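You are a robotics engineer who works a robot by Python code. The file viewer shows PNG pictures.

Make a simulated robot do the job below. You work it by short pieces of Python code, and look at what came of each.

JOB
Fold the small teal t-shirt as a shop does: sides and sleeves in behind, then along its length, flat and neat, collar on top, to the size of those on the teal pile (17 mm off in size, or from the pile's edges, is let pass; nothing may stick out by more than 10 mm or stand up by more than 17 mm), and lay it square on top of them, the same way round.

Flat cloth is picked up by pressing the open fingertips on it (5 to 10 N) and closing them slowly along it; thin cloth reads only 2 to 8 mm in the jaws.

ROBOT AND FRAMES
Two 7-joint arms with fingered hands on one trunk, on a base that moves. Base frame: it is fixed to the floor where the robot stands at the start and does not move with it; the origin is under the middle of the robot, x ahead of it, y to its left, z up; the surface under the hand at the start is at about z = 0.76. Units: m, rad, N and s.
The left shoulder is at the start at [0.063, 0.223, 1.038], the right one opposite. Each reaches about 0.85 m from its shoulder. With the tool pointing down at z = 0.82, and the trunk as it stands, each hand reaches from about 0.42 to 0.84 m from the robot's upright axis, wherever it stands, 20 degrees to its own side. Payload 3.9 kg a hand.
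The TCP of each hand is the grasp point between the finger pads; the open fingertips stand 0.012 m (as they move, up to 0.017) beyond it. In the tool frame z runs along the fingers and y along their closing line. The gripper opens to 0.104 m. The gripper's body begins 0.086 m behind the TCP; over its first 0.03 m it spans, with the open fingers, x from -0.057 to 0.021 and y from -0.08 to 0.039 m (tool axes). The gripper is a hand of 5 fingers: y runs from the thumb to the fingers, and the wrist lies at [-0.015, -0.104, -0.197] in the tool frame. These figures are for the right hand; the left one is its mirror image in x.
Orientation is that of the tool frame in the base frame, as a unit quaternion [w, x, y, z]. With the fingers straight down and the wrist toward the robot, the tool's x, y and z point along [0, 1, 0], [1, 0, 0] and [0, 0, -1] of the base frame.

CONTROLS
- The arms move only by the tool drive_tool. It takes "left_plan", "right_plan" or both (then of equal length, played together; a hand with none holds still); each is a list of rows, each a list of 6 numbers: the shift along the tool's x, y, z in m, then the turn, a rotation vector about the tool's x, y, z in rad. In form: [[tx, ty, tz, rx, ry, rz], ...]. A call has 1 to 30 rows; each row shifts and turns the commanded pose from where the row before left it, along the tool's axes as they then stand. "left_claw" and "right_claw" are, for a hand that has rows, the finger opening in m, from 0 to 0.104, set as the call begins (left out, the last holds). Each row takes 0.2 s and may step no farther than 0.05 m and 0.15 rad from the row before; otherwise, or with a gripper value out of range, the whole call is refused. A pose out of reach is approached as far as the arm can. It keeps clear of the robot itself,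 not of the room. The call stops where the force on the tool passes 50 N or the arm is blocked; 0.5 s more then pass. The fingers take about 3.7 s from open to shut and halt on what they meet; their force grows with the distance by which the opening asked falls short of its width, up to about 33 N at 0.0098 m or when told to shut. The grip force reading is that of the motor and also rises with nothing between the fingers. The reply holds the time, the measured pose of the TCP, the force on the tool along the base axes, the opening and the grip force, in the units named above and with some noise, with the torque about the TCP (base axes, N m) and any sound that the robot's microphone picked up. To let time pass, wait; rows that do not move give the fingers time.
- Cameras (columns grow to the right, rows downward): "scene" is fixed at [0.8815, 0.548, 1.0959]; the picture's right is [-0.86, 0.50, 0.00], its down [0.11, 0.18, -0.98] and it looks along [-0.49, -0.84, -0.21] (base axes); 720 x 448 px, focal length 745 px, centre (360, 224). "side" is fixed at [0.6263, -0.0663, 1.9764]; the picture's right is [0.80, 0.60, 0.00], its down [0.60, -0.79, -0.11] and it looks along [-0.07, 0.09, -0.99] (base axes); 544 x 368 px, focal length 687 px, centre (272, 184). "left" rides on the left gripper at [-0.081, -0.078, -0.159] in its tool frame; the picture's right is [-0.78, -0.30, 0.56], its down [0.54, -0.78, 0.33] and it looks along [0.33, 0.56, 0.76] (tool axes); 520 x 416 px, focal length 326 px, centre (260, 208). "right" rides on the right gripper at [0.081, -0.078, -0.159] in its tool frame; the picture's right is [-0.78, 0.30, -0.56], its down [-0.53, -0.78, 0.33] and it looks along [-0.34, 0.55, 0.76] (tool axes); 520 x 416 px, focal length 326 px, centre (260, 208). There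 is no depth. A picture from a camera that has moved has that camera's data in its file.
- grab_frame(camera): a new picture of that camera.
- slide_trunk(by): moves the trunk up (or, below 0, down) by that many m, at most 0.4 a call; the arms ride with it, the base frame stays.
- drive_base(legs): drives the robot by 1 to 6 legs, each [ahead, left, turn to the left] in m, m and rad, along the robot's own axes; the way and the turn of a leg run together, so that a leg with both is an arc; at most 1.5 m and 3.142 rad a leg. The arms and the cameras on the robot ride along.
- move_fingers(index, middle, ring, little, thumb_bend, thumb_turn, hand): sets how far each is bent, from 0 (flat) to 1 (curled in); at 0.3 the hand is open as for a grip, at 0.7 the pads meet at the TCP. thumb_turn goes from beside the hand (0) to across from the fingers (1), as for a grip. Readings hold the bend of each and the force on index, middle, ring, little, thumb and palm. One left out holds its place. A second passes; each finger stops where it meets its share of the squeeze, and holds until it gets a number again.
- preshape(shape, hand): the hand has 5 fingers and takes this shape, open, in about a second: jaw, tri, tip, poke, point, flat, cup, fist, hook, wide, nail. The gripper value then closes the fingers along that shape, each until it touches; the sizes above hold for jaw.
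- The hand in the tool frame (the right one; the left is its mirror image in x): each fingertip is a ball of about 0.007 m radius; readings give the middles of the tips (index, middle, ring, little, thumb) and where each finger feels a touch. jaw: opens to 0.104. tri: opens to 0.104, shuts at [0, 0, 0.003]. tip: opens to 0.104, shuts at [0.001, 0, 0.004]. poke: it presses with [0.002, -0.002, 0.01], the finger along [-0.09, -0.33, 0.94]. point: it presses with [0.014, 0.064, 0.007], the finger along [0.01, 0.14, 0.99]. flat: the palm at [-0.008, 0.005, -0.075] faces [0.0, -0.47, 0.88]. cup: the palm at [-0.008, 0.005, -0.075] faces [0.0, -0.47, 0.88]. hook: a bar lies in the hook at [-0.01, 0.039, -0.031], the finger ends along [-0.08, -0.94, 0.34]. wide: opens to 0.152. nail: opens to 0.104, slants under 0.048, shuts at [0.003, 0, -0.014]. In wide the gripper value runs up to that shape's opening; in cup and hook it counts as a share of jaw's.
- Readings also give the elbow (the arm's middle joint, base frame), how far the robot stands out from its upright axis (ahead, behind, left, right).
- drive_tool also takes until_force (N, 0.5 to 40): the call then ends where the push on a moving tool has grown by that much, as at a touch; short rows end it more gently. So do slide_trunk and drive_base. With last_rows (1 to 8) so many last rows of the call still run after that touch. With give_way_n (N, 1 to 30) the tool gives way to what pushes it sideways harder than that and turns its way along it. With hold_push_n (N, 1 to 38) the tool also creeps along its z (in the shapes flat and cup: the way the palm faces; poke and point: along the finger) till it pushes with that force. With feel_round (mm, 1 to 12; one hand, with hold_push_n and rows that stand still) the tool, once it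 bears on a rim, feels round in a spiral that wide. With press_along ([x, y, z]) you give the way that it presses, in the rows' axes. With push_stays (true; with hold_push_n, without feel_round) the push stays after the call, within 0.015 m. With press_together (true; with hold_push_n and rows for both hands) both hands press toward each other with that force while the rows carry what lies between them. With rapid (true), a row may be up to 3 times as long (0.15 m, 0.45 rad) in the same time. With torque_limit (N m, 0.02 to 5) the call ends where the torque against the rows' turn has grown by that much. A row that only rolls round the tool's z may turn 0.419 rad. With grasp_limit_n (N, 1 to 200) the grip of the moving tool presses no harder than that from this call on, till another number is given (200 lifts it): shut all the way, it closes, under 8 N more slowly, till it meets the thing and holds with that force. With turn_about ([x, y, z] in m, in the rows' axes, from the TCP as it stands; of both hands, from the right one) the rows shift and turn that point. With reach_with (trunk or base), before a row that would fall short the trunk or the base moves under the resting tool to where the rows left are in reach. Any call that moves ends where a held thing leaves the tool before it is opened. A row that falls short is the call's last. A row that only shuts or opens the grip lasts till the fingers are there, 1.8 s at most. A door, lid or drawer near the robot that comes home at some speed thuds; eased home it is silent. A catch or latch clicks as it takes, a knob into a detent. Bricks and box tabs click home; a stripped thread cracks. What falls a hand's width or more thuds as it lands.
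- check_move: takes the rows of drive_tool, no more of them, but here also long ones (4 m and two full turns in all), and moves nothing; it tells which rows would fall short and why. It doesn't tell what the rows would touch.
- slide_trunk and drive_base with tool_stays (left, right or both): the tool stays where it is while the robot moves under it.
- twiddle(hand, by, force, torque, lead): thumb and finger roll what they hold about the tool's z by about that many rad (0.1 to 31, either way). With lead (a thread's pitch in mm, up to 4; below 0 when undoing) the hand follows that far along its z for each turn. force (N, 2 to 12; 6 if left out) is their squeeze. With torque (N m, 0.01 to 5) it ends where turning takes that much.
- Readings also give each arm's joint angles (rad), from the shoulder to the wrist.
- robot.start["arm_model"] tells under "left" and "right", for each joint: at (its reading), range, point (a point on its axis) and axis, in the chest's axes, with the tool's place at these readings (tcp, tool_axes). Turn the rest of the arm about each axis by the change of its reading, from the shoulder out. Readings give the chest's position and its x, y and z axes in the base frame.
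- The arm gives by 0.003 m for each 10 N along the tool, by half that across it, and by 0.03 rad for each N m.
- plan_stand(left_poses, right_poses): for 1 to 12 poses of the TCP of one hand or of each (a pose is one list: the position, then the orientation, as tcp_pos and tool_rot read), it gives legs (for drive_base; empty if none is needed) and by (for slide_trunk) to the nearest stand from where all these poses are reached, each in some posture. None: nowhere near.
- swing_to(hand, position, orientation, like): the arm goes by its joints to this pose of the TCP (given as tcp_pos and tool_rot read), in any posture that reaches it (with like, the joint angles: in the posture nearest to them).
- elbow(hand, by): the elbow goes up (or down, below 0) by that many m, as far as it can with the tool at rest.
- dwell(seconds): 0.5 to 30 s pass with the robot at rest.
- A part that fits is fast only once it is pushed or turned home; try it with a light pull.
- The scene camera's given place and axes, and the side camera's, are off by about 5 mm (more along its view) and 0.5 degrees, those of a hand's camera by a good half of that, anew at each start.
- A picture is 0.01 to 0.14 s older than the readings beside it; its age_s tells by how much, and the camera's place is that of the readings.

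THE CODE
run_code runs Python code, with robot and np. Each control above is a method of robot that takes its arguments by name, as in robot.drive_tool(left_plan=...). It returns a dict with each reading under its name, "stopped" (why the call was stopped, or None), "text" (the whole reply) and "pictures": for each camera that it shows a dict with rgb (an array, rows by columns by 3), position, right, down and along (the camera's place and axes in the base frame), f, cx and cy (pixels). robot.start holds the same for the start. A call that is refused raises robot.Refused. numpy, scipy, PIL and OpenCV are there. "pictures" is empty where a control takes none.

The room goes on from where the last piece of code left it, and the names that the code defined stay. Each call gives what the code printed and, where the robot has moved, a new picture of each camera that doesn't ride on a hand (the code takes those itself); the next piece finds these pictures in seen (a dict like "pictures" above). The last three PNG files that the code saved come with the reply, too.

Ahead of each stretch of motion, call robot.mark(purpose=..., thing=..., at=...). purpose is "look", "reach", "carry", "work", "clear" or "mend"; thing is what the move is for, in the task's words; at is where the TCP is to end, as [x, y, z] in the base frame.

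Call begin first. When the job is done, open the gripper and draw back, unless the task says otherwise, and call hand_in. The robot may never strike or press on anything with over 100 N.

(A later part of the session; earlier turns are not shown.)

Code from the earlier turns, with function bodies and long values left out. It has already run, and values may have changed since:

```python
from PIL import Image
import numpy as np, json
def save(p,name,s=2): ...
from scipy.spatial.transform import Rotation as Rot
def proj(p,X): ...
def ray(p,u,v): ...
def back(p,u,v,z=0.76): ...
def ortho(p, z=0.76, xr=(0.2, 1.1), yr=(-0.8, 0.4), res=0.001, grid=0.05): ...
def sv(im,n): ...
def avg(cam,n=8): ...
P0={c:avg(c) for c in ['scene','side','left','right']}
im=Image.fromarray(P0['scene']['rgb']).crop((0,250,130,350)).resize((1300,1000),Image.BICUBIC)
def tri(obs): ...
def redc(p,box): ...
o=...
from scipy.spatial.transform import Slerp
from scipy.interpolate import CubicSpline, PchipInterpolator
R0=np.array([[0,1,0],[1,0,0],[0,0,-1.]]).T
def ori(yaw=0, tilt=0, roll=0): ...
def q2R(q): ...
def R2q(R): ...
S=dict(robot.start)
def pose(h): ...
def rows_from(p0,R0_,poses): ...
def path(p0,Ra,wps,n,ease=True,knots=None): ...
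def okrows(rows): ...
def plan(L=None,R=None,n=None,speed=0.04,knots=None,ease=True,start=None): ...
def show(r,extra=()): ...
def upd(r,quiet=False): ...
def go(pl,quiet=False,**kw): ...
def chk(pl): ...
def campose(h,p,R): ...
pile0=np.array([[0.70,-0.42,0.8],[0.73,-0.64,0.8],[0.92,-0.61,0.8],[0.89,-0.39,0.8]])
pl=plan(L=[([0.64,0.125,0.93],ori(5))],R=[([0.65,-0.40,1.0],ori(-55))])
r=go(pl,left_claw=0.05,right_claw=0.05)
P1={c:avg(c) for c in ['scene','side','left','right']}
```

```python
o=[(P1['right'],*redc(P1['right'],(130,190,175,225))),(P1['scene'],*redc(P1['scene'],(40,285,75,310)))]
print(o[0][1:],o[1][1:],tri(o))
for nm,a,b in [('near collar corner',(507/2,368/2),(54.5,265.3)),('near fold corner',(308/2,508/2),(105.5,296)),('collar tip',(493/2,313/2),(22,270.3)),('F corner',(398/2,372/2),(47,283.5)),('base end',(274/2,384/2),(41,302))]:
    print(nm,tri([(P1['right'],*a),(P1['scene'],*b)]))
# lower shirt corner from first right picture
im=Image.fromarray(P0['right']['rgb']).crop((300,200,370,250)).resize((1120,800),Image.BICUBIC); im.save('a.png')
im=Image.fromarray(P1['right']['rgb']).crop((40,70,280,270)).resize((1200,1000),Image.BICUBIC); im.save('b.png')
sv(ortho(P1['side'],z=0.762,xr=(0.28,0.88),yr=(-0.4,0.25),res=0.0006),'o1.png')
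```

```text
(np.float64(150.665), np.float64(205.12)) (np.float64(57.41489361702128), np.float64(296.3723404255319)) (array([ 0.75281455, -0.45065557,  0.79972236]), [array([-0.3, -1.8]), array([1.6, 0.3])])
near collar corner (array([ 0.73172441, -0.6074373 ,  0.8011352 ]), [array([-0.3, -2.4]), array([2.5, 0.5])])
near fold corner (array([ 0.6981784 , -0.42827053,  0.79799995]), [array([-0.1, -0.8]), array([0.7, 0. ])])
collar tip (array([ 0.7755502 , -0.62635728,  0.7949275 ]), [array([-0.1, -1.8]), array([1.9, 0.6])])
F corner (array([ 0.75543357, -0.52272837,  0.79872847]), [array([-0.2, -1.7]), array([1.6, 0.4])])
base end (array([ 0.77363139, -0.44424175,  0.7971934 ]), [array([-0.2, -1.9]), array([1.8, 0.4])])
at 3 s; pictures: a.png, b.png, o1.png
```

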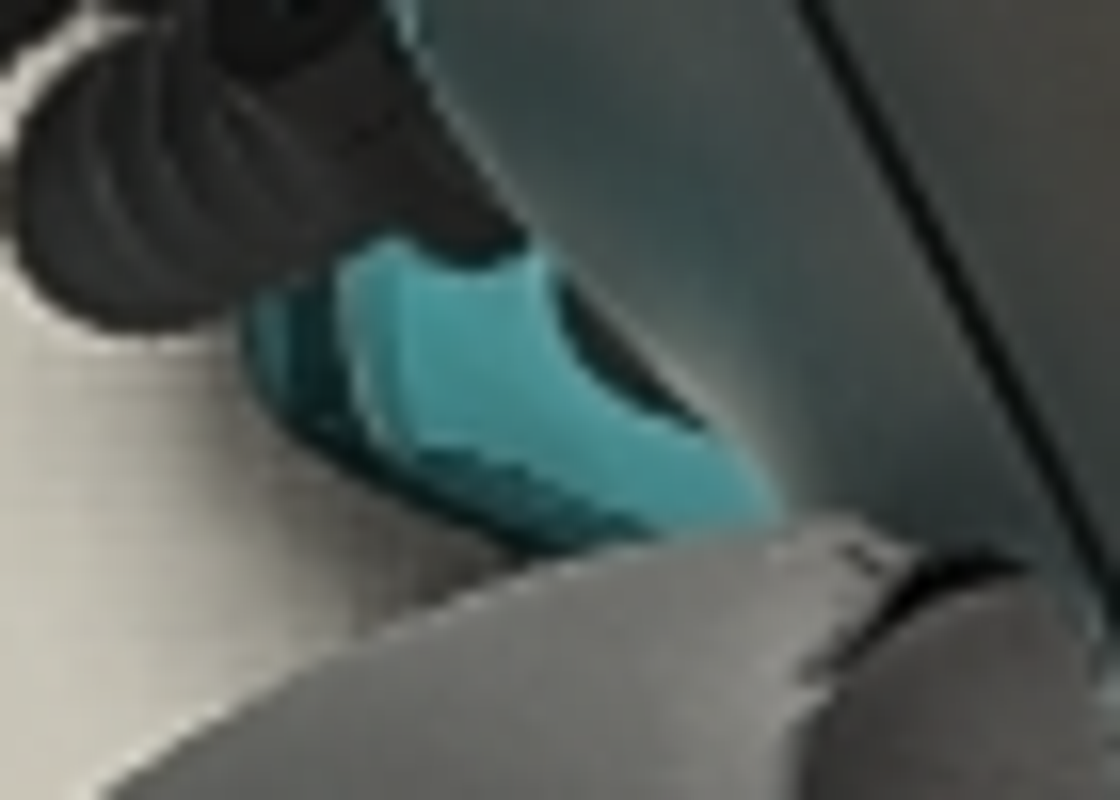

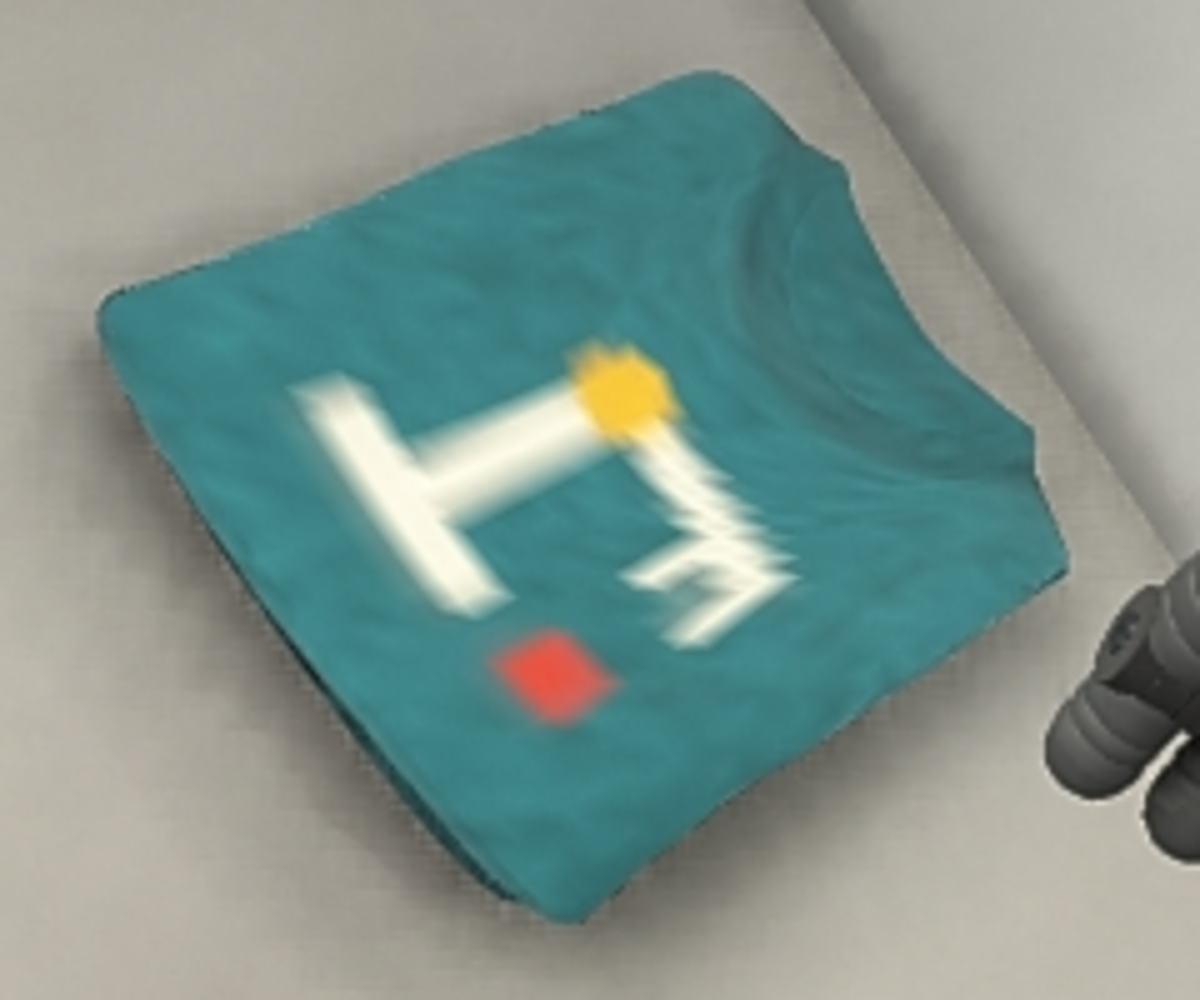

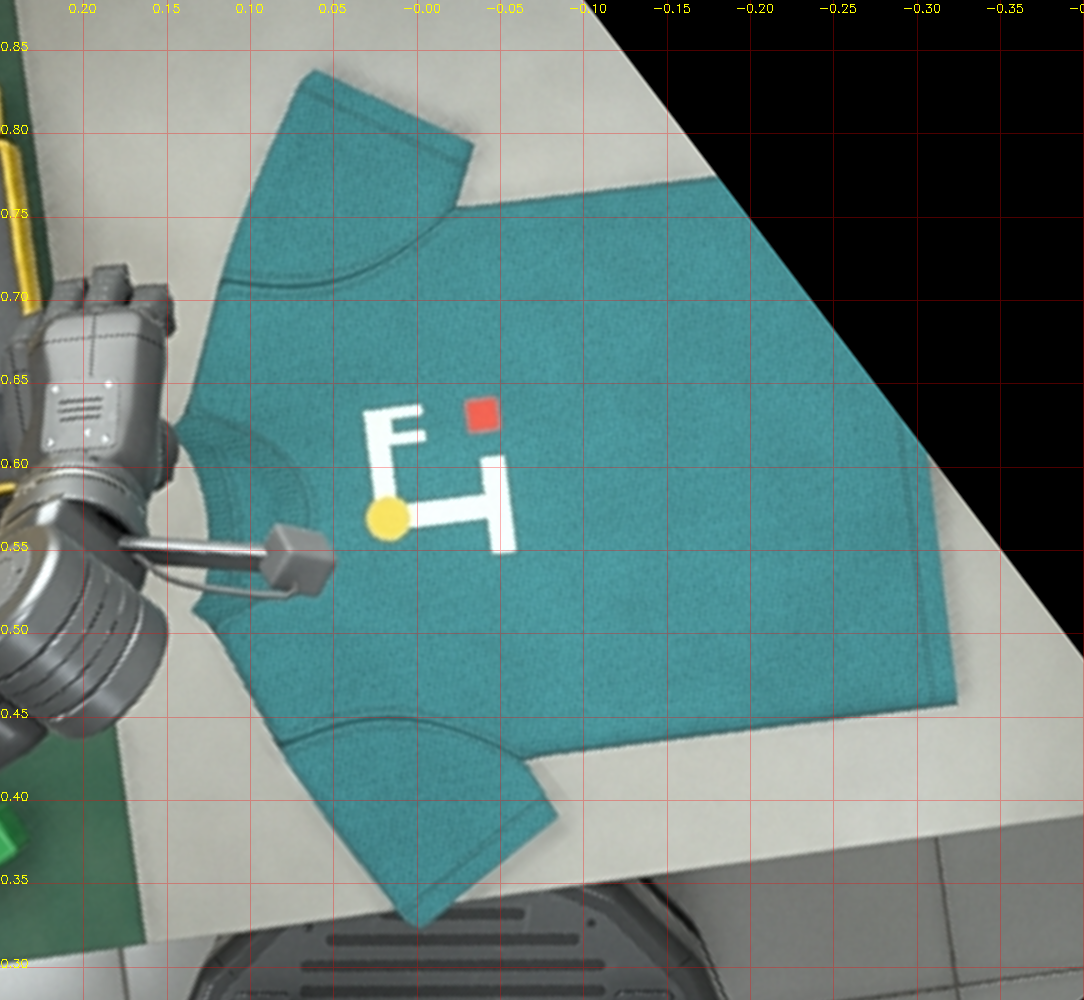

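```python
from scipy.optimize import least_squares
AM=robot.start['arm_model']
def fk(h,q):
    m=AM[h]; R=np.eye(3); t=np.zeros(3); pts=[]
    for i in range(7):
        p=np.array(m['point'][i]); a=np.array(m['axis'][i]); a/=np.linalg.norm(a)
        pts.append(R@p+t)
        Ri=Rot.from_rotvec(a*(q[i]-m['at'][i])).as_matrix(); ti=p-Ri@p
        t=R@ti+t; R=R@Ri
    return R@np.array(m['tcp'])+t, R@np.array(m['tool_axes']).T, np.array(pts)
def chest(): return np.array(S['chest position']),np.array(S['chest axes']).T
cp,cR=chest()
for h in ['left','right']:
    p,R,pts=fk(h,S[h+'_joint angles']); print(cp+cR@p,S[h+'_tcp_pos'],np.round(cp+pts@cR.T,3).tolist())
cp0=np.array(robot.start['chest position']); cR0=np.array(robot.start['chest axes']).T
def chest_at(x,y,hd,dz=0):
    Rz=Rot.from_euler('z',hd,degrees=True).as_matrix(); return Rz@cp0+[x,y,dz],Rz@cR0
def ik(h,p,R,ch=None,q0=None):
    cp,cR=ch or chest(); q0=np.array(q0 if q0 is not None else S[h+'_joint angles']); rg=np.array(AM[h]['range'])
    pt=cR.T@(np.array(p)-cp); Rt=cR.T@R.as_matrix()
    def f(q):
        a,B,_=fk(h,q); return np.r_[(a-pt),0.3*Rot.from_matrix(B@Rt.T).as_rotvec(),0.002*(q-q0)]
    s=least_squares(f,np.clip(q0,rg[:,0]+0.06,rg[:,1]-0.06),bounds=(rg[:,0]+0.05,rg[:,1]-0.05))
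    return s.x,np.linalg.norm(s.fun[:6]),cp+fk(h,s.x)[2]@cR.T
print(S['chest position'],S['chest axes'])
for h in ['left','right']:
    print(h)
    for p in ([0.5,-0.28,0.78],[0.64,-0.28,0.78],[0.5,0.1,0.78],[0.64,0.1,0.78]):
        print(p,[(yw,round(ik(h,p,ori(yw))[1],3)) for yw in (-120,-90,-60,-30,0,30,60,90,120)])
sv(np.hstack([ortho(P0['left'],z=0.762,xr=(0.45,0.88),yr=(-0.1,0.2),res=0.0005),ortho(P1['left'],z=0.762,xr=(0.45,0.88),yr=(-0.1,0.2),res=0.0005)]),'o1.png')
sv(np.hstack([ortho(P0['right'],z=0.762,xr=(0.40,0.85),yr=(-0.35,0.1),res=0.0005),ortho(P1['right'],z=0.762,xr=(0.40,0.85),yr=(-0.35,-0.2),res=0.0005)]),'o2.png')
```

```text
[0.63796124 0.12488607 0.93401448] [0.6396, 0.1246, 0.931] [[0.063, 0.153, 1.038], [0.063, 0.223, 1.038], [0.15, 0.268, 1.031], [0.362, 0.358, 1.023], [0.428, 0.292, 1.056], [0.532, 0.131, 1.131], [0.565, 0.134, 1.087]]
[ 0.64632387 -0.39983548  1.00377712] [0.6484, -0.4002, 1.0011] [[0.063, -0.154, 1.038], [0.063, -0.224, 1.038], [0.134, -0.29, 1.054], [0.311, -0.431, 1.097], [0.401, -0.409, 1.13], [0.574, -0.323, 1.201], [0.593, -0.35, 1.157]]
[0.0263, -0.0008, 1.0449] [[0.9825, 0.0002, -0.1862], [0.0, 1.0, 0.0008], [0.1862, -0.0008, 0.9825]]
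left
[0.5, -0.28, 0.78] [(-120, np.float64(0.041)), (-90, np.float64(0.004)), (-60, np.float64(0.0)), (-30, np.float64(0.007)), (0, np.float64(0.044)), (30, np.float64(0.088)), (60, np.float64(0.127)), (90, np.float64(0.153)), (120, np.float64(0.187))]
[0.64, -0.28, 0.78] [(-120, np.float64(0.118)), (-90, np.float64(0.078)), (-60, np.float64(0.051)), (-30, np.float64(0.051)), (0, np.float64(0.077)), (30, np.float64(0.118)), (60, np.float64(0.16)), (90, np.float64(0.194)), (120, np.float64(0.216))]
[0.5, 0.1, 0.78] [(-120, np.float64(0.0)), (-90, np.float64(0.0)), (-60, np.float64(0.0)), (-30, np.float64(0.0)), (0, np.float64(0.0)), (30, np.float64(0.0)), (60, np.float64(0.0)), (90, np.float64(0.0)), (120, np.float64(0.008))]
[0.64, 0.1, 0.78] [(-120, np.float64(0.012)), (-90, np.float64(0.0)), (-60, np.float64(0.0)), (-30, np.float64(0.0)), (0, np.float64(0.0)), (30, np.float64(0.0)), (60, np.float64(0.0)), (90, np.float64(0.0)), (120, np.float64(0.021))]
right
[0.5, -0.28, 0.78] [(-120, np.float64(0.0)), (-90, np.float64(0.0)), (-60, np.float64(0.0)), (-30, np.float64(0.0)), (0, np.float64(0.0)), (30, np.float64(0.0)), (60, np.float64(0.081)), (90, np.float64(0.17)), (120, np.float64(0.164))]
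[0.64, -0.28, 0.78] [(-120, np.float64(0.0)), (-90, np.float64(0.0)), (-60, np.float64(0.0)), (-30, np.float64(0.0)), (0, np.float64(0.0)), (30, np.float64(0.024)), (60, np.float64(0.118)), (90, np.float64(0.092)), (120, np.float64(0.141))]
[0.5, 0.1, 0.78] [(-120, np.float64(0.034)), (-90, np.float64(0.018)), (-60, np.float64(0.0)), (-30, np.float64(0.0)), (0, np.float64(0.0)), (30, np.float64(0.0)), (60, np.float64(0.0)), (90, np.float64(0.069)), (120, np.float64(0.05))]
[0.64, 0.1, 0.78] [(-120, np.float64(0.104)), (-90, np.float64(0.076)), (-60, np.float64(0.037)), (-30, np.float64(0.0)), (0, np.float64(0.0)), (30, np.float64(0.0)), (60, np.float64(0.043)), (90, np.float64(0.067)), (120, np.float64(0.106))]
at 3 s; pictures: o1.png, o2.png
```

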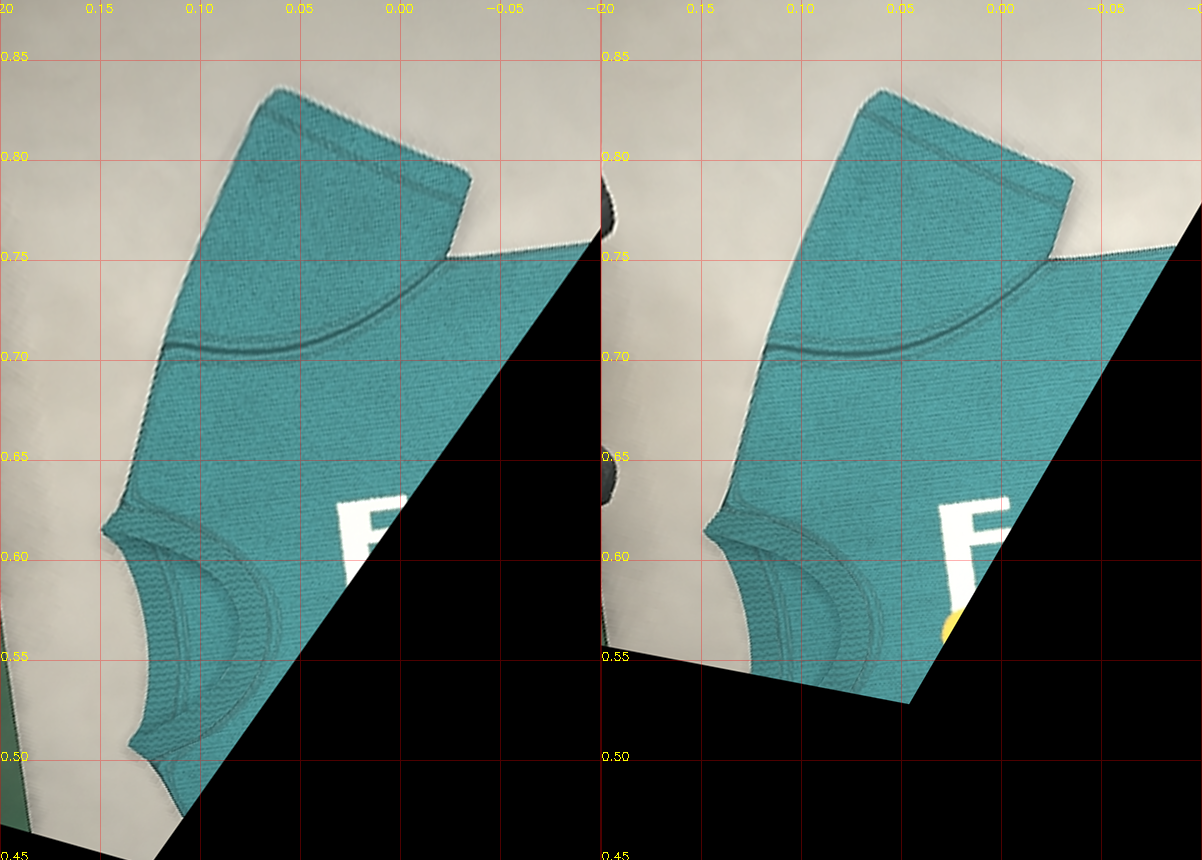

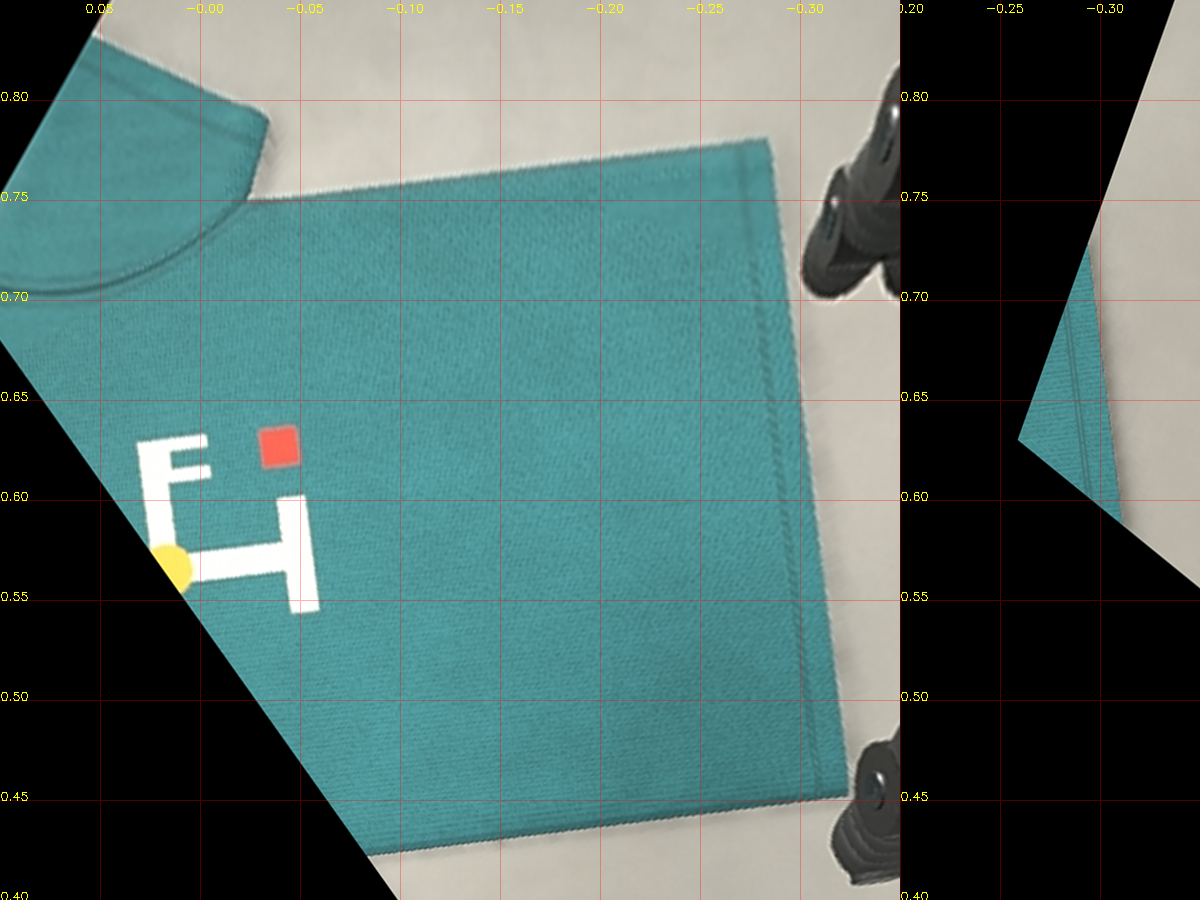

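```python
A=np.radians(7.0); U=np.array([np.cos(A),np.sin(A),0]); V=np.array([-np.sin(A),np.cos(A),0]); Z=np.array([0,0,1.])
O=np.array([0.6165,-0.3035,0]); u0,v0=O@U,O@V; print(u0,v0)
def W(u,v,z): return u*U+v*V+z*Z
uC=u0+0.091; vL=v0+0.405; vR=v0+0.025
print(W(uC,vL,0.78),W(uC,vR,0.78))
# reach check for the turn-over
for h,v in (('left',vL),('right',vR)):
    print(h,[round(ik(h,W(u,v,z),ori(7,t))[1],3) for u,z,t in [(uC,0.775,0),(0.76,1.0,0),(0.84,1.13,10),(0.86,1.13,20),(0.47,0.785,30),(0.46,0.785,40),(0.82,0.775,0)]])
pl=plan(L=[(W(uC,vL,0.85),ori(7)),(W(uC,vL,0.787),ori(7))],R=[(W(uC,vR,0.85),ori(7)),(W(uC,vR,0.787),ori(7))])
print(len(pl['left_plan'])); r=chk(pl)
if 'every row' in r['text']:
    robot.mark(purpose='reach',thing='teal t-shirt, far fold line at shoulder and hem',at=W(uC,vR,0.777).tolist())
    r=go(pl)
    print(S['left_fingertips'],S['right_fingertips'])
    save(avg('left',2),'left.png'); save(avg('right',2),'right.png')
```

```text
0.5749173567634127 -0.37637020723241466
[0.65746462 0.1095713  0.78      ] [ 0.70377497 -0.26759624  0.78      ]
left [np.float64(0.0), np.float64(0.0), np.float64(0.048), np.float64(0.034), np.float64(0.0), np.float64(0.0), np.float64(0.017)]
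right [np.float64(0.0), np.float64(0.036), np.float64(0.091), np.float64(0.078), np.float64(0.0), np.float64(0.0), np.float64(0.064)]
10
every row is in reach
left fingertips at the last pose, as now bent (base frame): [[0.689, 0.108, 0.783], [0.688, 0.125, 0.784], [0.687, 0.141, 0.787], [0.687, 0.156, 0.799], [0.625, 0.106, 0.784]]
right fingertips at the last pose, as now bent (base frame): [[0.735, -0.257, 0.783], [0.737, -0.274, 0.783], [0.74, -0.29, 0.787], [0.744, -0.305, 0.799], [0.671, -0.271, 0.784]]
stopped None; time 5.5; 
left [0.6574, 0.11, 0.7871] ypr [ 6.9  0.2 -0. ] F [-0.2, -0.1, 0.1] gap 0.0497 grip 0.0 ff [0.1, 0.0, 0.0, 0.1, 0.1, 0.0] elb [0.356, 0.345, 0.956]
right [0.7037, -0.2668, 0.7869] ypr [7.1 0.1 0.2] F [0.2, 0.0, 0.5] gap 0.05 grip 0.0 ff [0.0, 0.1, 0.0, 0.0, 0.1, 0.0] elb [0.322, -0.419, 0.99]
[[-0.0057, 0.0326, 0.004], [0.011, 0.0314, 0.0032], [0.0264, 0.033, 0.0005], [0.0426, 0.0357, -0.0119], [-0.0008, -0.0327, 0.003]] [[0.0062, 0.0317, 0.0036], [-0.0114, 0.0326, 0.0035], [-0.0266, 0.0327, -0.0003], [-0.0434, 0.0344, -0.0117], [-0.0001, -0.0326, 0.0035]]
at 6 s; pictures: scene, side, left.png, right.png
```

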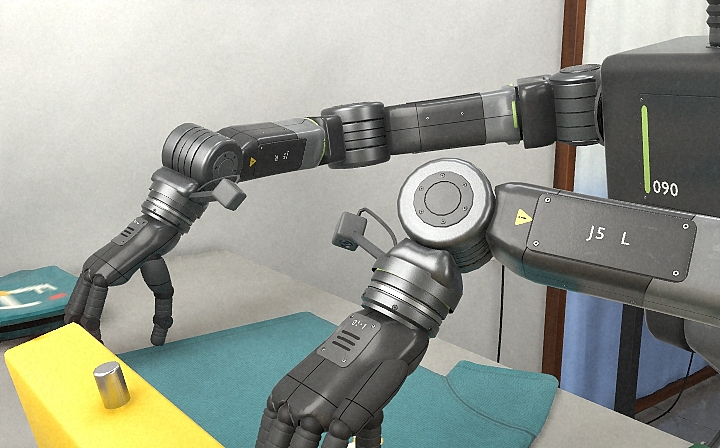

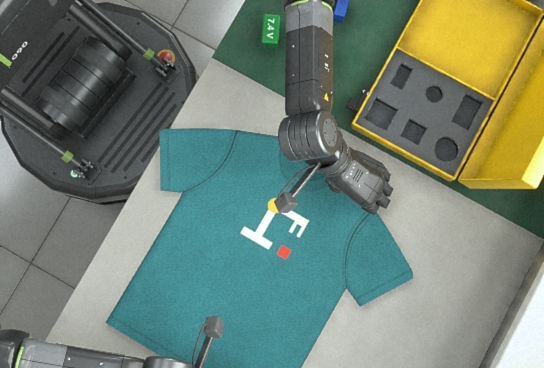

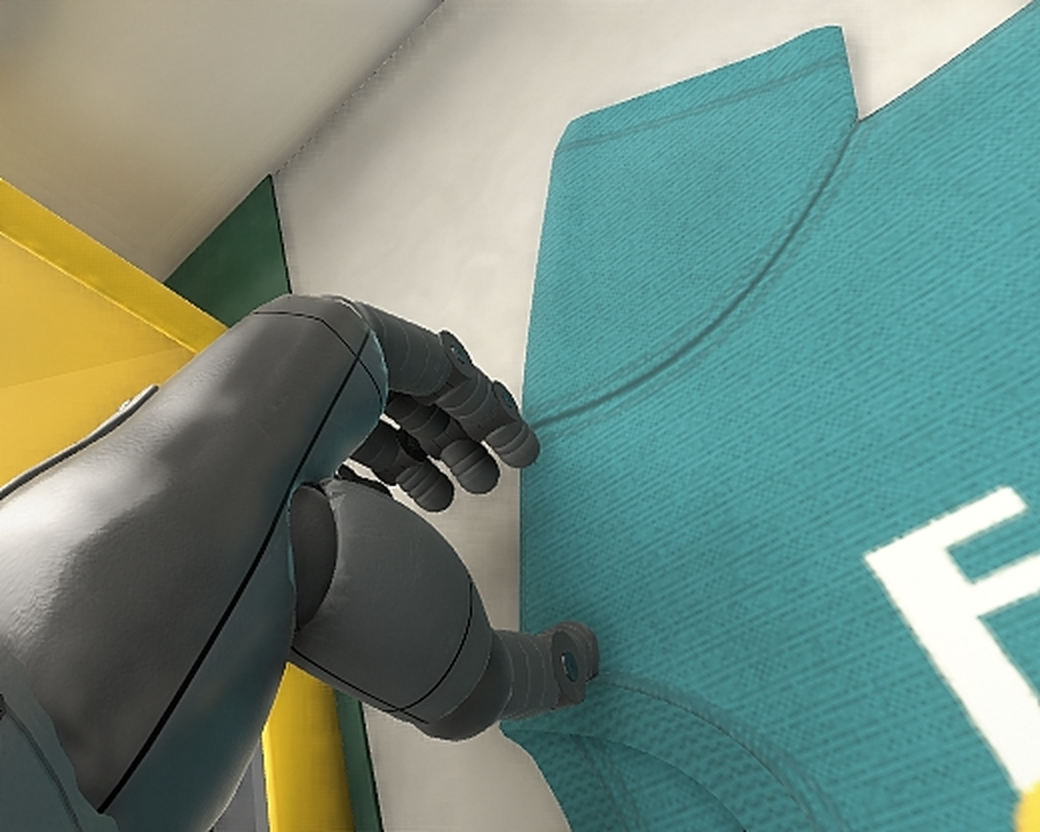

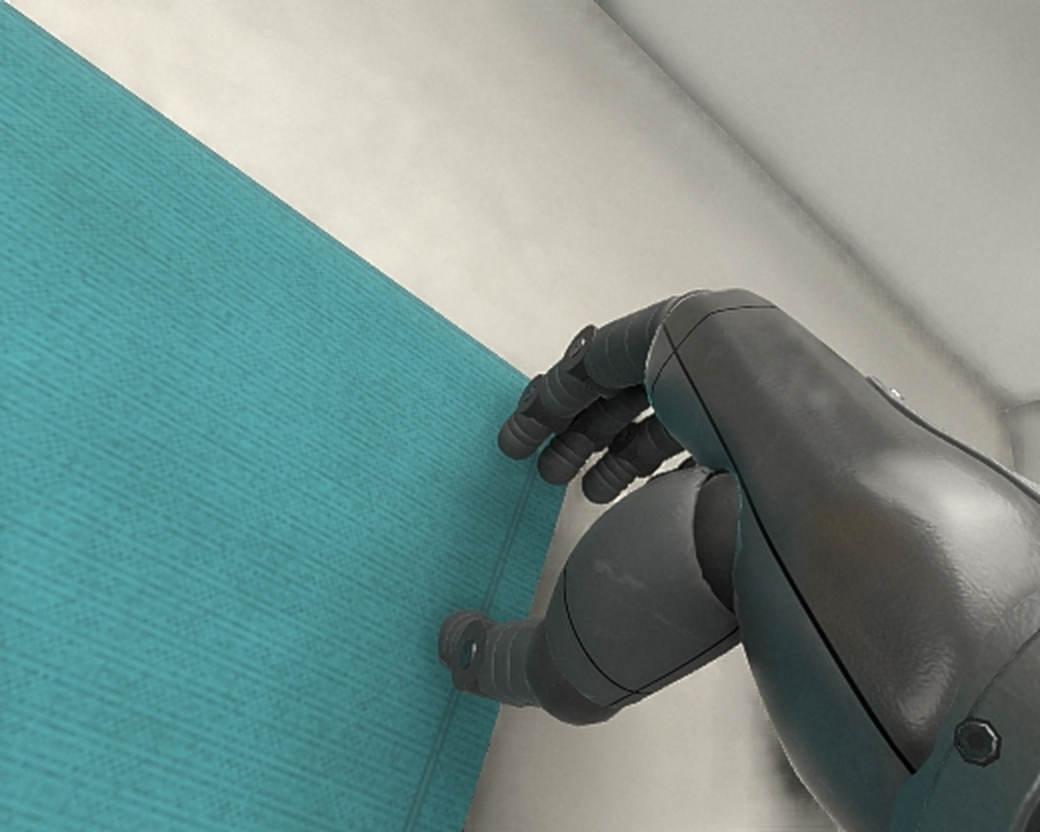

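```python
vL=v0+0.394
pl=plan(L=[(W(uC,vL,0.777),ori(7))],R=[(W(uC,vR,0.777),ori(7))],n=2)
z6=[0.]*6
pl={k:v+[z6]*8 for k,v in pl.items()}
r=go(pl,hold_push_n=7)
print(r['text'])
```

```text
stopped None; time 8.1; 
left [0.6595, 0.0988, 0.7736] ypr [ 6.9  0.2 -0.1] F [-0.6, 1.0, 6.9] gap 0.05 grip 0.0 ff [0.0, 0.1, 0.0, 0.0, 0.0, 0.0] elb [0.358, 0.334, 0.949]
right [0.7047, -0.2674, 0.7729] ypr [ 7.1  0.2 -0.2] F [-0.9, 0.3, 4.8] gap 0.0508 grip 0.0 ff [0.0, 0.0, 0.0, 0.0, 0.1, 0.1] elb [0.323, -0.415, 0.984]
time: 8.1
left_tcp_pos: [0.6595, 0.0988, 0.7736]
left_tool_rot: [0.002, 0.663, 0.748, 0.001]
left_wrist_force: [-0.6, 1.0, 6.9]
left_mean force: [-0.47, 1.29, 7.47]
left_moment: [-0.02, 0.05, -0.02]
left_finger_gap: 0.05
left_gripper_force: 0.0
left_shape: jaw
left_bend: [0.51, 0.51, 0.51, 0.51, 0.51, 1.0]
left_finger forces: [0.0, 0.1, 0.0, 0.0, 0.0, 0.0]
left_fingertips: [[-0.0057, 0.0326, 0.004], [0.011, 0.0314, 0.0032], [0.0264, 0.033, 0.0005], [0.0426, 0.0357, -0.0119], [-0.0011, -0.0334, 0.0029]]
left_joint angles: [1.443, 0.403, -1.292, 1.398, 0.689, -1.349, 1.096]
left_elbow: [0.358, 0.334, 0.949]
right_tcp_pos: [0.7047, -0.2674, 0.7729]
right_tool_rot: [0.002, 0.662, 0.749, 0.0]
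right_wrist_force: [-0.9, 0.3, 4.8]
right_mean force: [-0.61, 0.02, 6.74]
right_moment: [-0.01, 0.03, 0.01]
right_finger_gap: 0.0508
right_gripper_force: 0.0
right_shape: jaw
right_bend: [0.5, 0.51, 0.5, 0.51, 0.5, 1.0]
right_finger forces: [0.0, 0.0, 0.0, 0.0, 0.1, 0.1]
right_fingertips: [[0.0054, 0.0328, 0.0031], [-0.0114, 0.0326, 0.0035], [-0.0266, 0.0327, -0.0003], [-0.0434, 0.0344, -0.0117], [-0.0001, -0.0326, 0.0035]]
right_joint angles: [1.538, 0.684, -1.395, 1.173, -2.005, 0.939, -2.7]
right_elbow: [0.323, -0.415, 0.984]
left joints allow a turn about the tool's z of: [1.745, -1.396]
right joints allow a turn about the tool's z of: [1.571, -0.175]
trunk travel left (down, up): [-0.164, 0.227]
robot x, y, heading: [-0.0006, 0.002, -0.002]
stands out: [0.77, 0.43, 0.41, 0.48]
chest position: [0.0249, -0.0005, 1.0447]
chest axes: [[0.9827, 0.0001, -0.1851], [0.0, 1.0, 0.0004], [0.1851, -0.0004, 0.9827]]
at 8 s; pictures: scene, side
```

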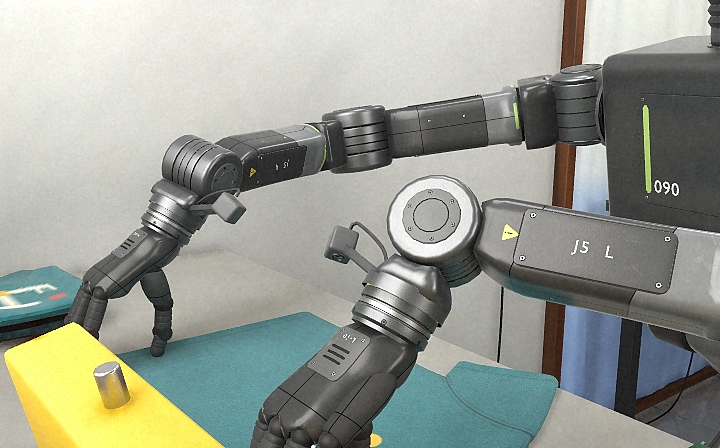

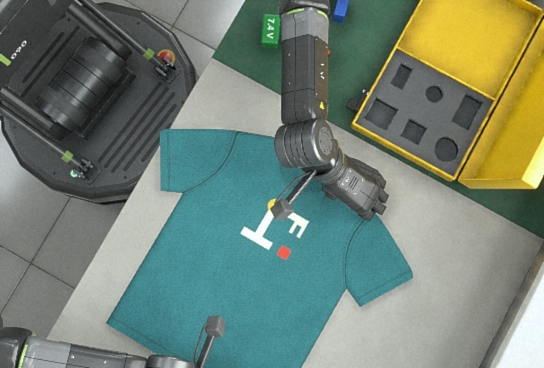

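```python
r=go({'left_plan':[z6]*12,'right_plan':[z6]*12},hold_push_n=7,left_claw=0.0,right_claw=0.0)
print(S['left_fingertips'],S['right_fingertips'])
save(avg('left',2),'left.png'); save(avg('right',2),'right.png')
```

```text
stopped None; time 13.0; 
left [0.6588, 0.0979, 0.774] ypr [ 6.9  0.2 -0.1] F [-0.5, -0.3, 7.5] gap 0.0 grip 33.2 ff [0.0, 0.0, 0.0, 0.1, 0.0, 0.0] elb [0.358, 0.334, 0.948]
right [0.7046, -0.2671, 0.7742] ypr [ 7.1  0.2 -0.2] F [0.8, -0.2, 7.0] gap 0.0 grip 33.1 ff [0.0, 0.0, 0.1, 0.0, 0.0, 0.0] elb [0.323, -0.415, 0.985]
[[-0.0061, 0.0035, 0.0049], [0.0106, 0.0048, 0.0057], [0.0274, 0.0, 0.0013], [0.0421, 0.0018, -0.0122], [0.0021, -0.0085, 0.0036]] [[0.0069, 0.0043, 0.0046], [-0.011, 0.0027, 0.0045], [-0.028, -0.0006, -0.0004], [-0.0428, 0.0004, -0.0119], [0.0009, -0.0091, 0.0036]]
at 14 s; pictures: scene, side, left.png, right.png
```

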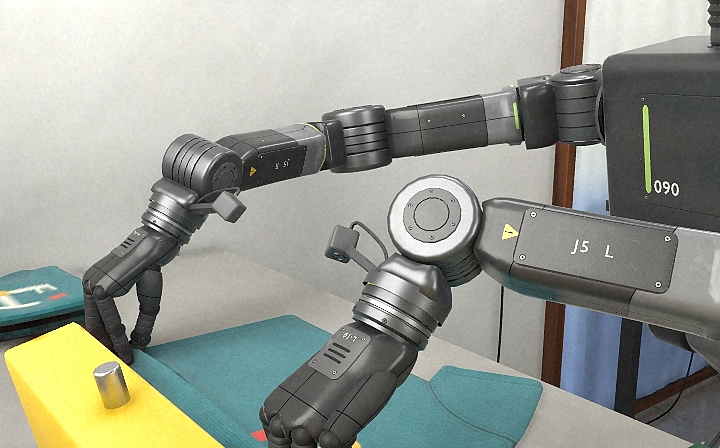

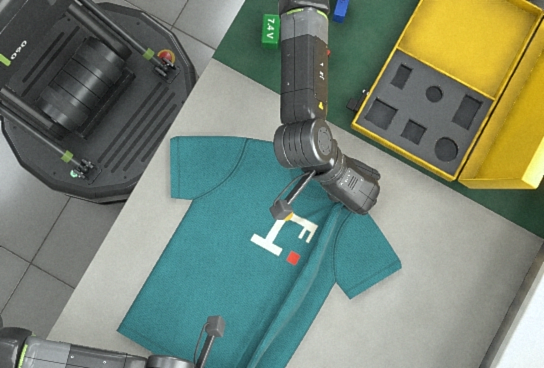

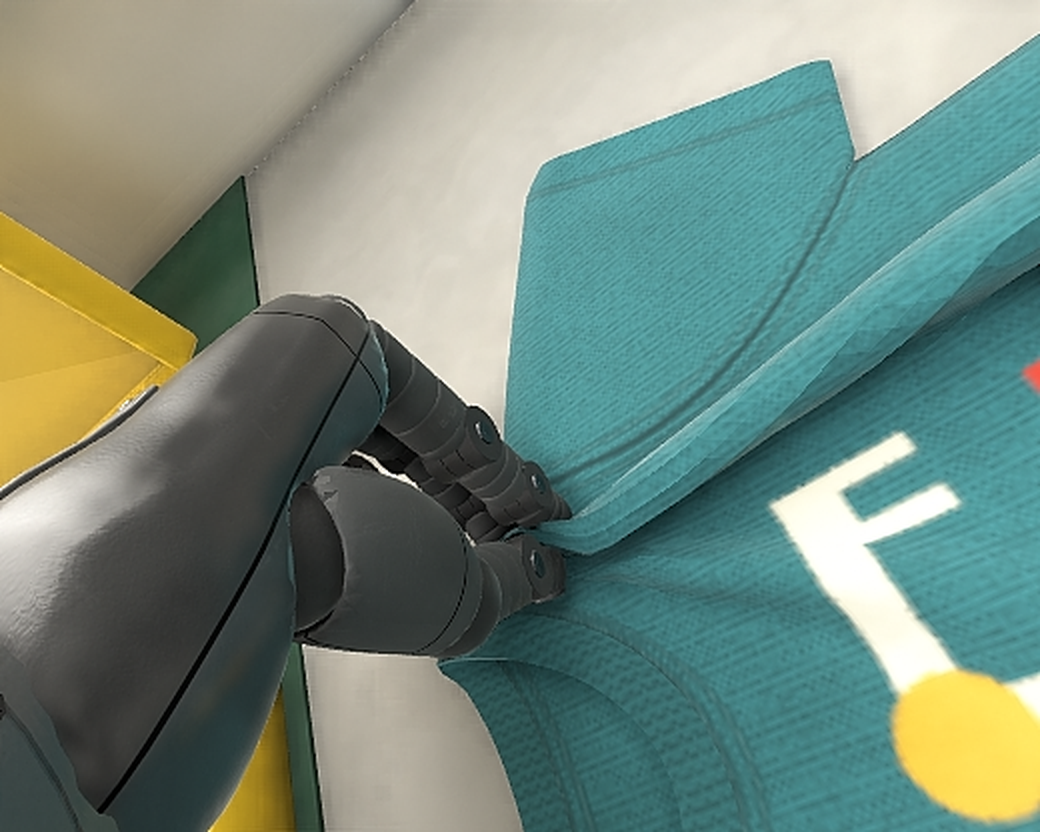

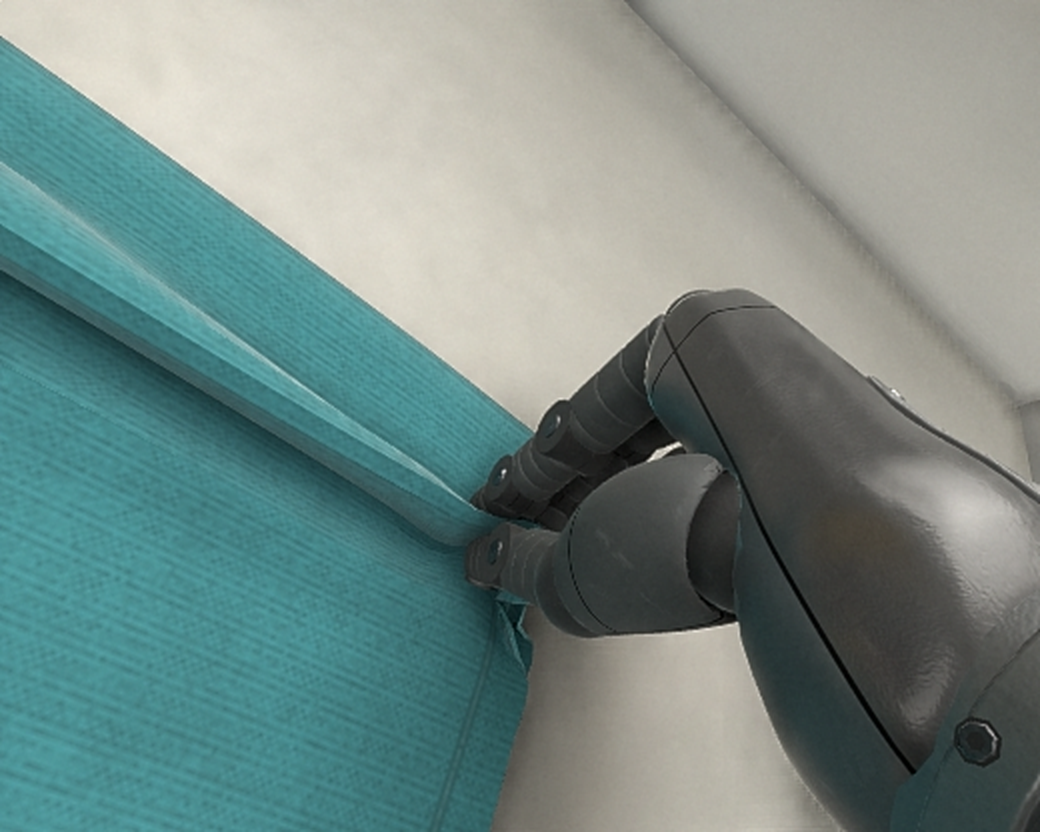

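```python
for h,v in (('left',vL),('right',vR)):
    print(h,[round(float(ik(h,W(u,v,z),ori(7,t))[1]),3) for u,z,t in [(0.70,0.92,12),(0.76,1.03,28),(0.82,1.13,40),(0.84,1.13,40),(0.84,1.13,45),(0.86,1.13,50),(0.75,1.04,40),(0.6,0.9,35),(0.47,0.785,35)]])
pl=plan(L=[(W(uC+0.003,vL,0.82),ori(7,2)),(W(0.70,vL,0.93),ori(7,15))],R=[(W(uC+0.003,vR,0.82),ori(7,2)),(W(0.70,vR,0.93),ori(7,15))],speed=0.025)
r=chk(pl)
if 'every row' in r['text']:
    robot.mark(purpose='work',thing='teal t-shirt: turn it on its face with the first side folded in',at=W(0.47,vR,0.785).tolist())
    r=go(pl)
    save(avg('left',2),'left.png'); save(avg('right',2),'right.png')
```

```text
left [0.0, 0.0, 0.0, 0.0, 0.0, 0.0, 0.0, 0.0, 0.0]
right [0.0, 0.0, 0.005, 0.018, 0.009, 0.014, 0.0, 0.0, 0.0]
every row is in reach
left fingertips at the last pose, as now bent (base frame): [[0.699, 0.097, 0.922], [0.697, 0.115, 0.922], [0.69, 0.13, 0.925], [0.687, 0.145, 0.938], [0.687, 0.105, 0.92]]
right fingertips at the last pose, as now bent (base frame): [[0.742, -0.256, 0.922], [0.743, -0.273, 0.921], [0.74, -0.292, 0.925], [0.741, -0.307, 0.937], [0.73, -0.264, 0.919]]
stopped None; time 16.9; 
left [0.6934, 0.1036, 0.926] ypr [ 7.3 14.6  0.1] F [0.2, -0.5, -0.1] gap 0.0 grip 32.8 ff [0.0, 0.1, 0.0, 0.0, 0.0, 0.0] elb [0.369, 0.337, 1.009]
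right [0.7378, -0.2645, 0.9257] ypr [ 6.8 14.5 -0. ] F [0.1, 0.8, 0.5] gap 0.0 grip 32.6 ff [0.0, 0.0, 0.0, 0.1, 0.0, 0.0] elb [0.32, -0.426, 1.033]
at 17 s; pictures: scene, side, left.png, right.png
```

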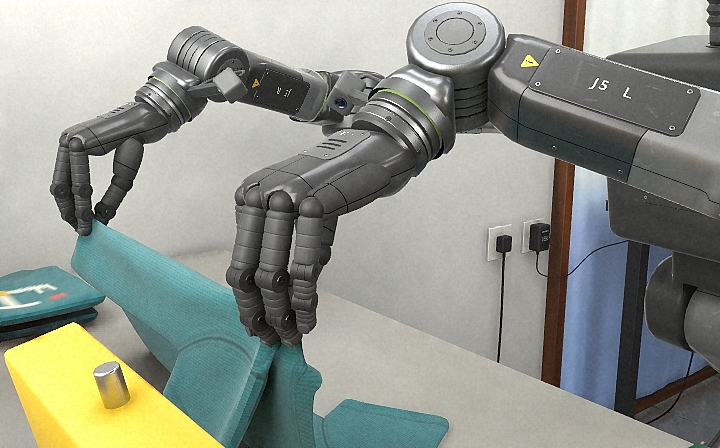

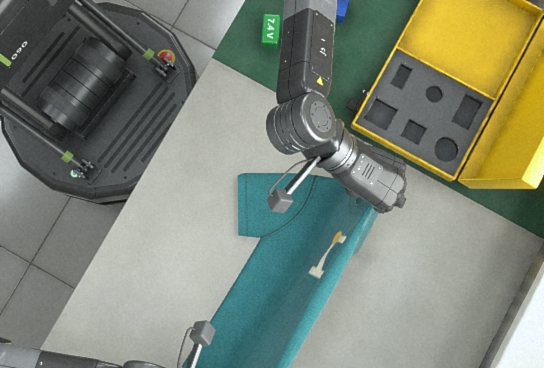

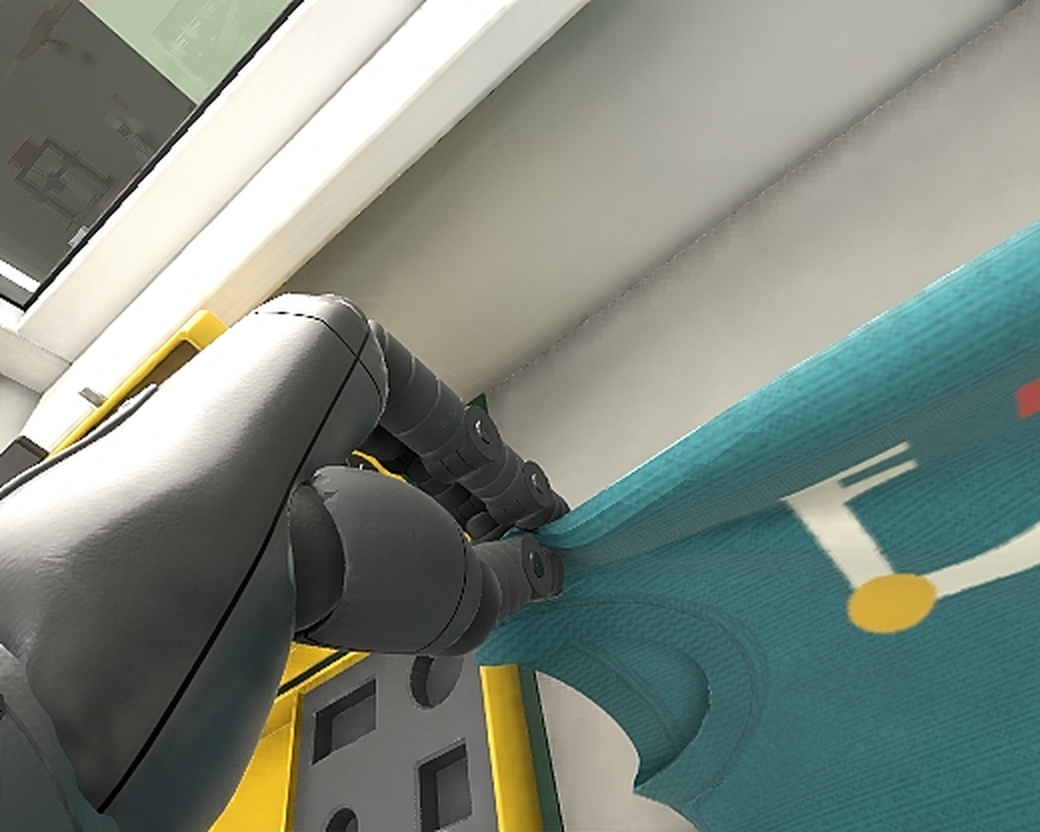

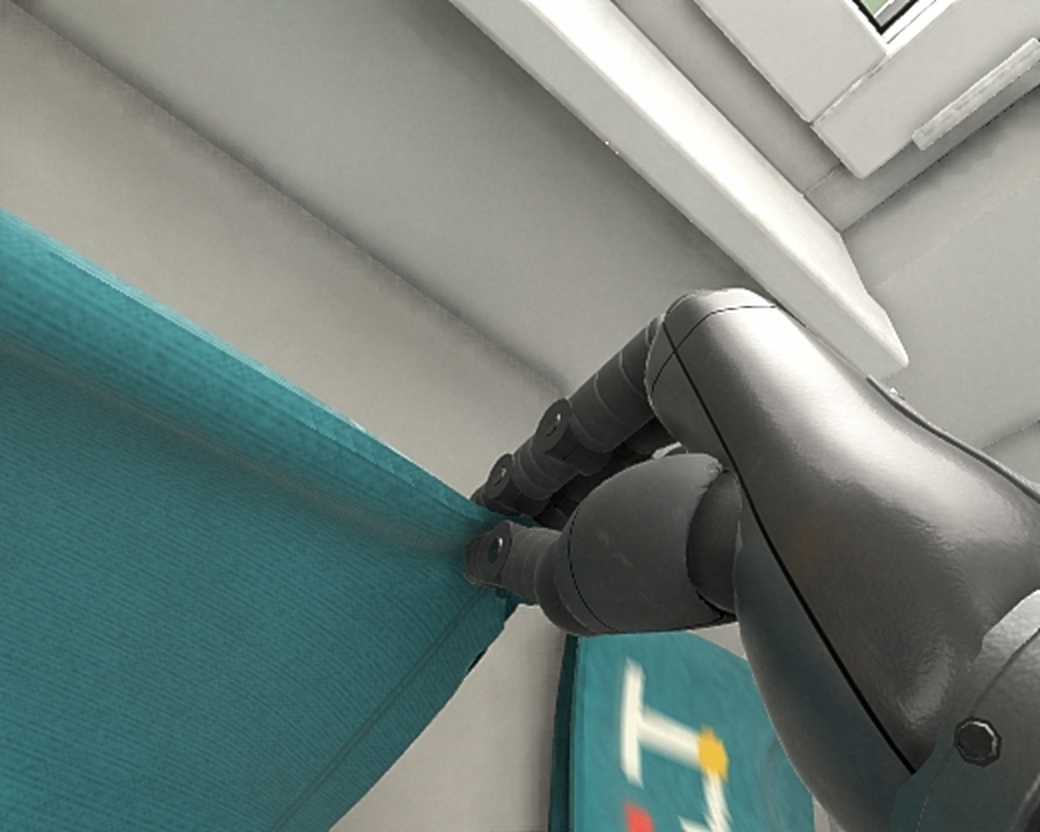

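```python
P2={c:avg(c) for c in ['right']}
pl=plan(L=[(W(0.76,vL,1.04),ori(7,32)),(W(0.825,vL,1.135),ori(7,46))],R=[(W(0.76,vR,1.04),ori(7,32)),(W(0.825,vR,1.135),ori(7,46))],speed=0.025)
r=chk(pl)
if 'every row' in r['text']:
    r=go(pl)
    save(avg('left',2),'left.png'); save(avg('right',2),'right.png')
```

```text
every row is in reach
left fingertips at the last pose, as now bent (base frame): [[0.824, 0.112, 1.134], [0.822, 0.13, 1.135], [0.814, 0.145, 1.134], [0.804, 0.159, 1.144], [0.814, 0.12, 1.126]]
right fingertips at the last pose, as now bent (base frame): [[0.866, -0.24, 1.135], [0.867, -0.257, 1.134], [0.863, -0.275, 1.135], [0.858, -0.291, 1.144], [0.858, -0.247, 1.127]]
stopped None; time 20.8; 
left [0.8167, 0.1182, 1.134] ypr [ 7.  46.3 -0.3] F [0.2, -0.3, -0.3] gap 0.0 grip 32.7 ff [0.1, 0.0, 0.0, 0.0, 0.0, 0.0] elb [0.381, 0.288, 1.083]
right [0.8608, -0.2476, 1.1356] ypr [ 6.8 46.5 -0. ] F [-0.1, 1.9, 0.2] gap 0.0 grip 32.9 ff [0.0, 0.0, 0.0, 0.1, 0.0, 0.0] elb [0.365, -0.337, 1.0921]
at 21 s; pictures: scene, side, left.png, right.png
```

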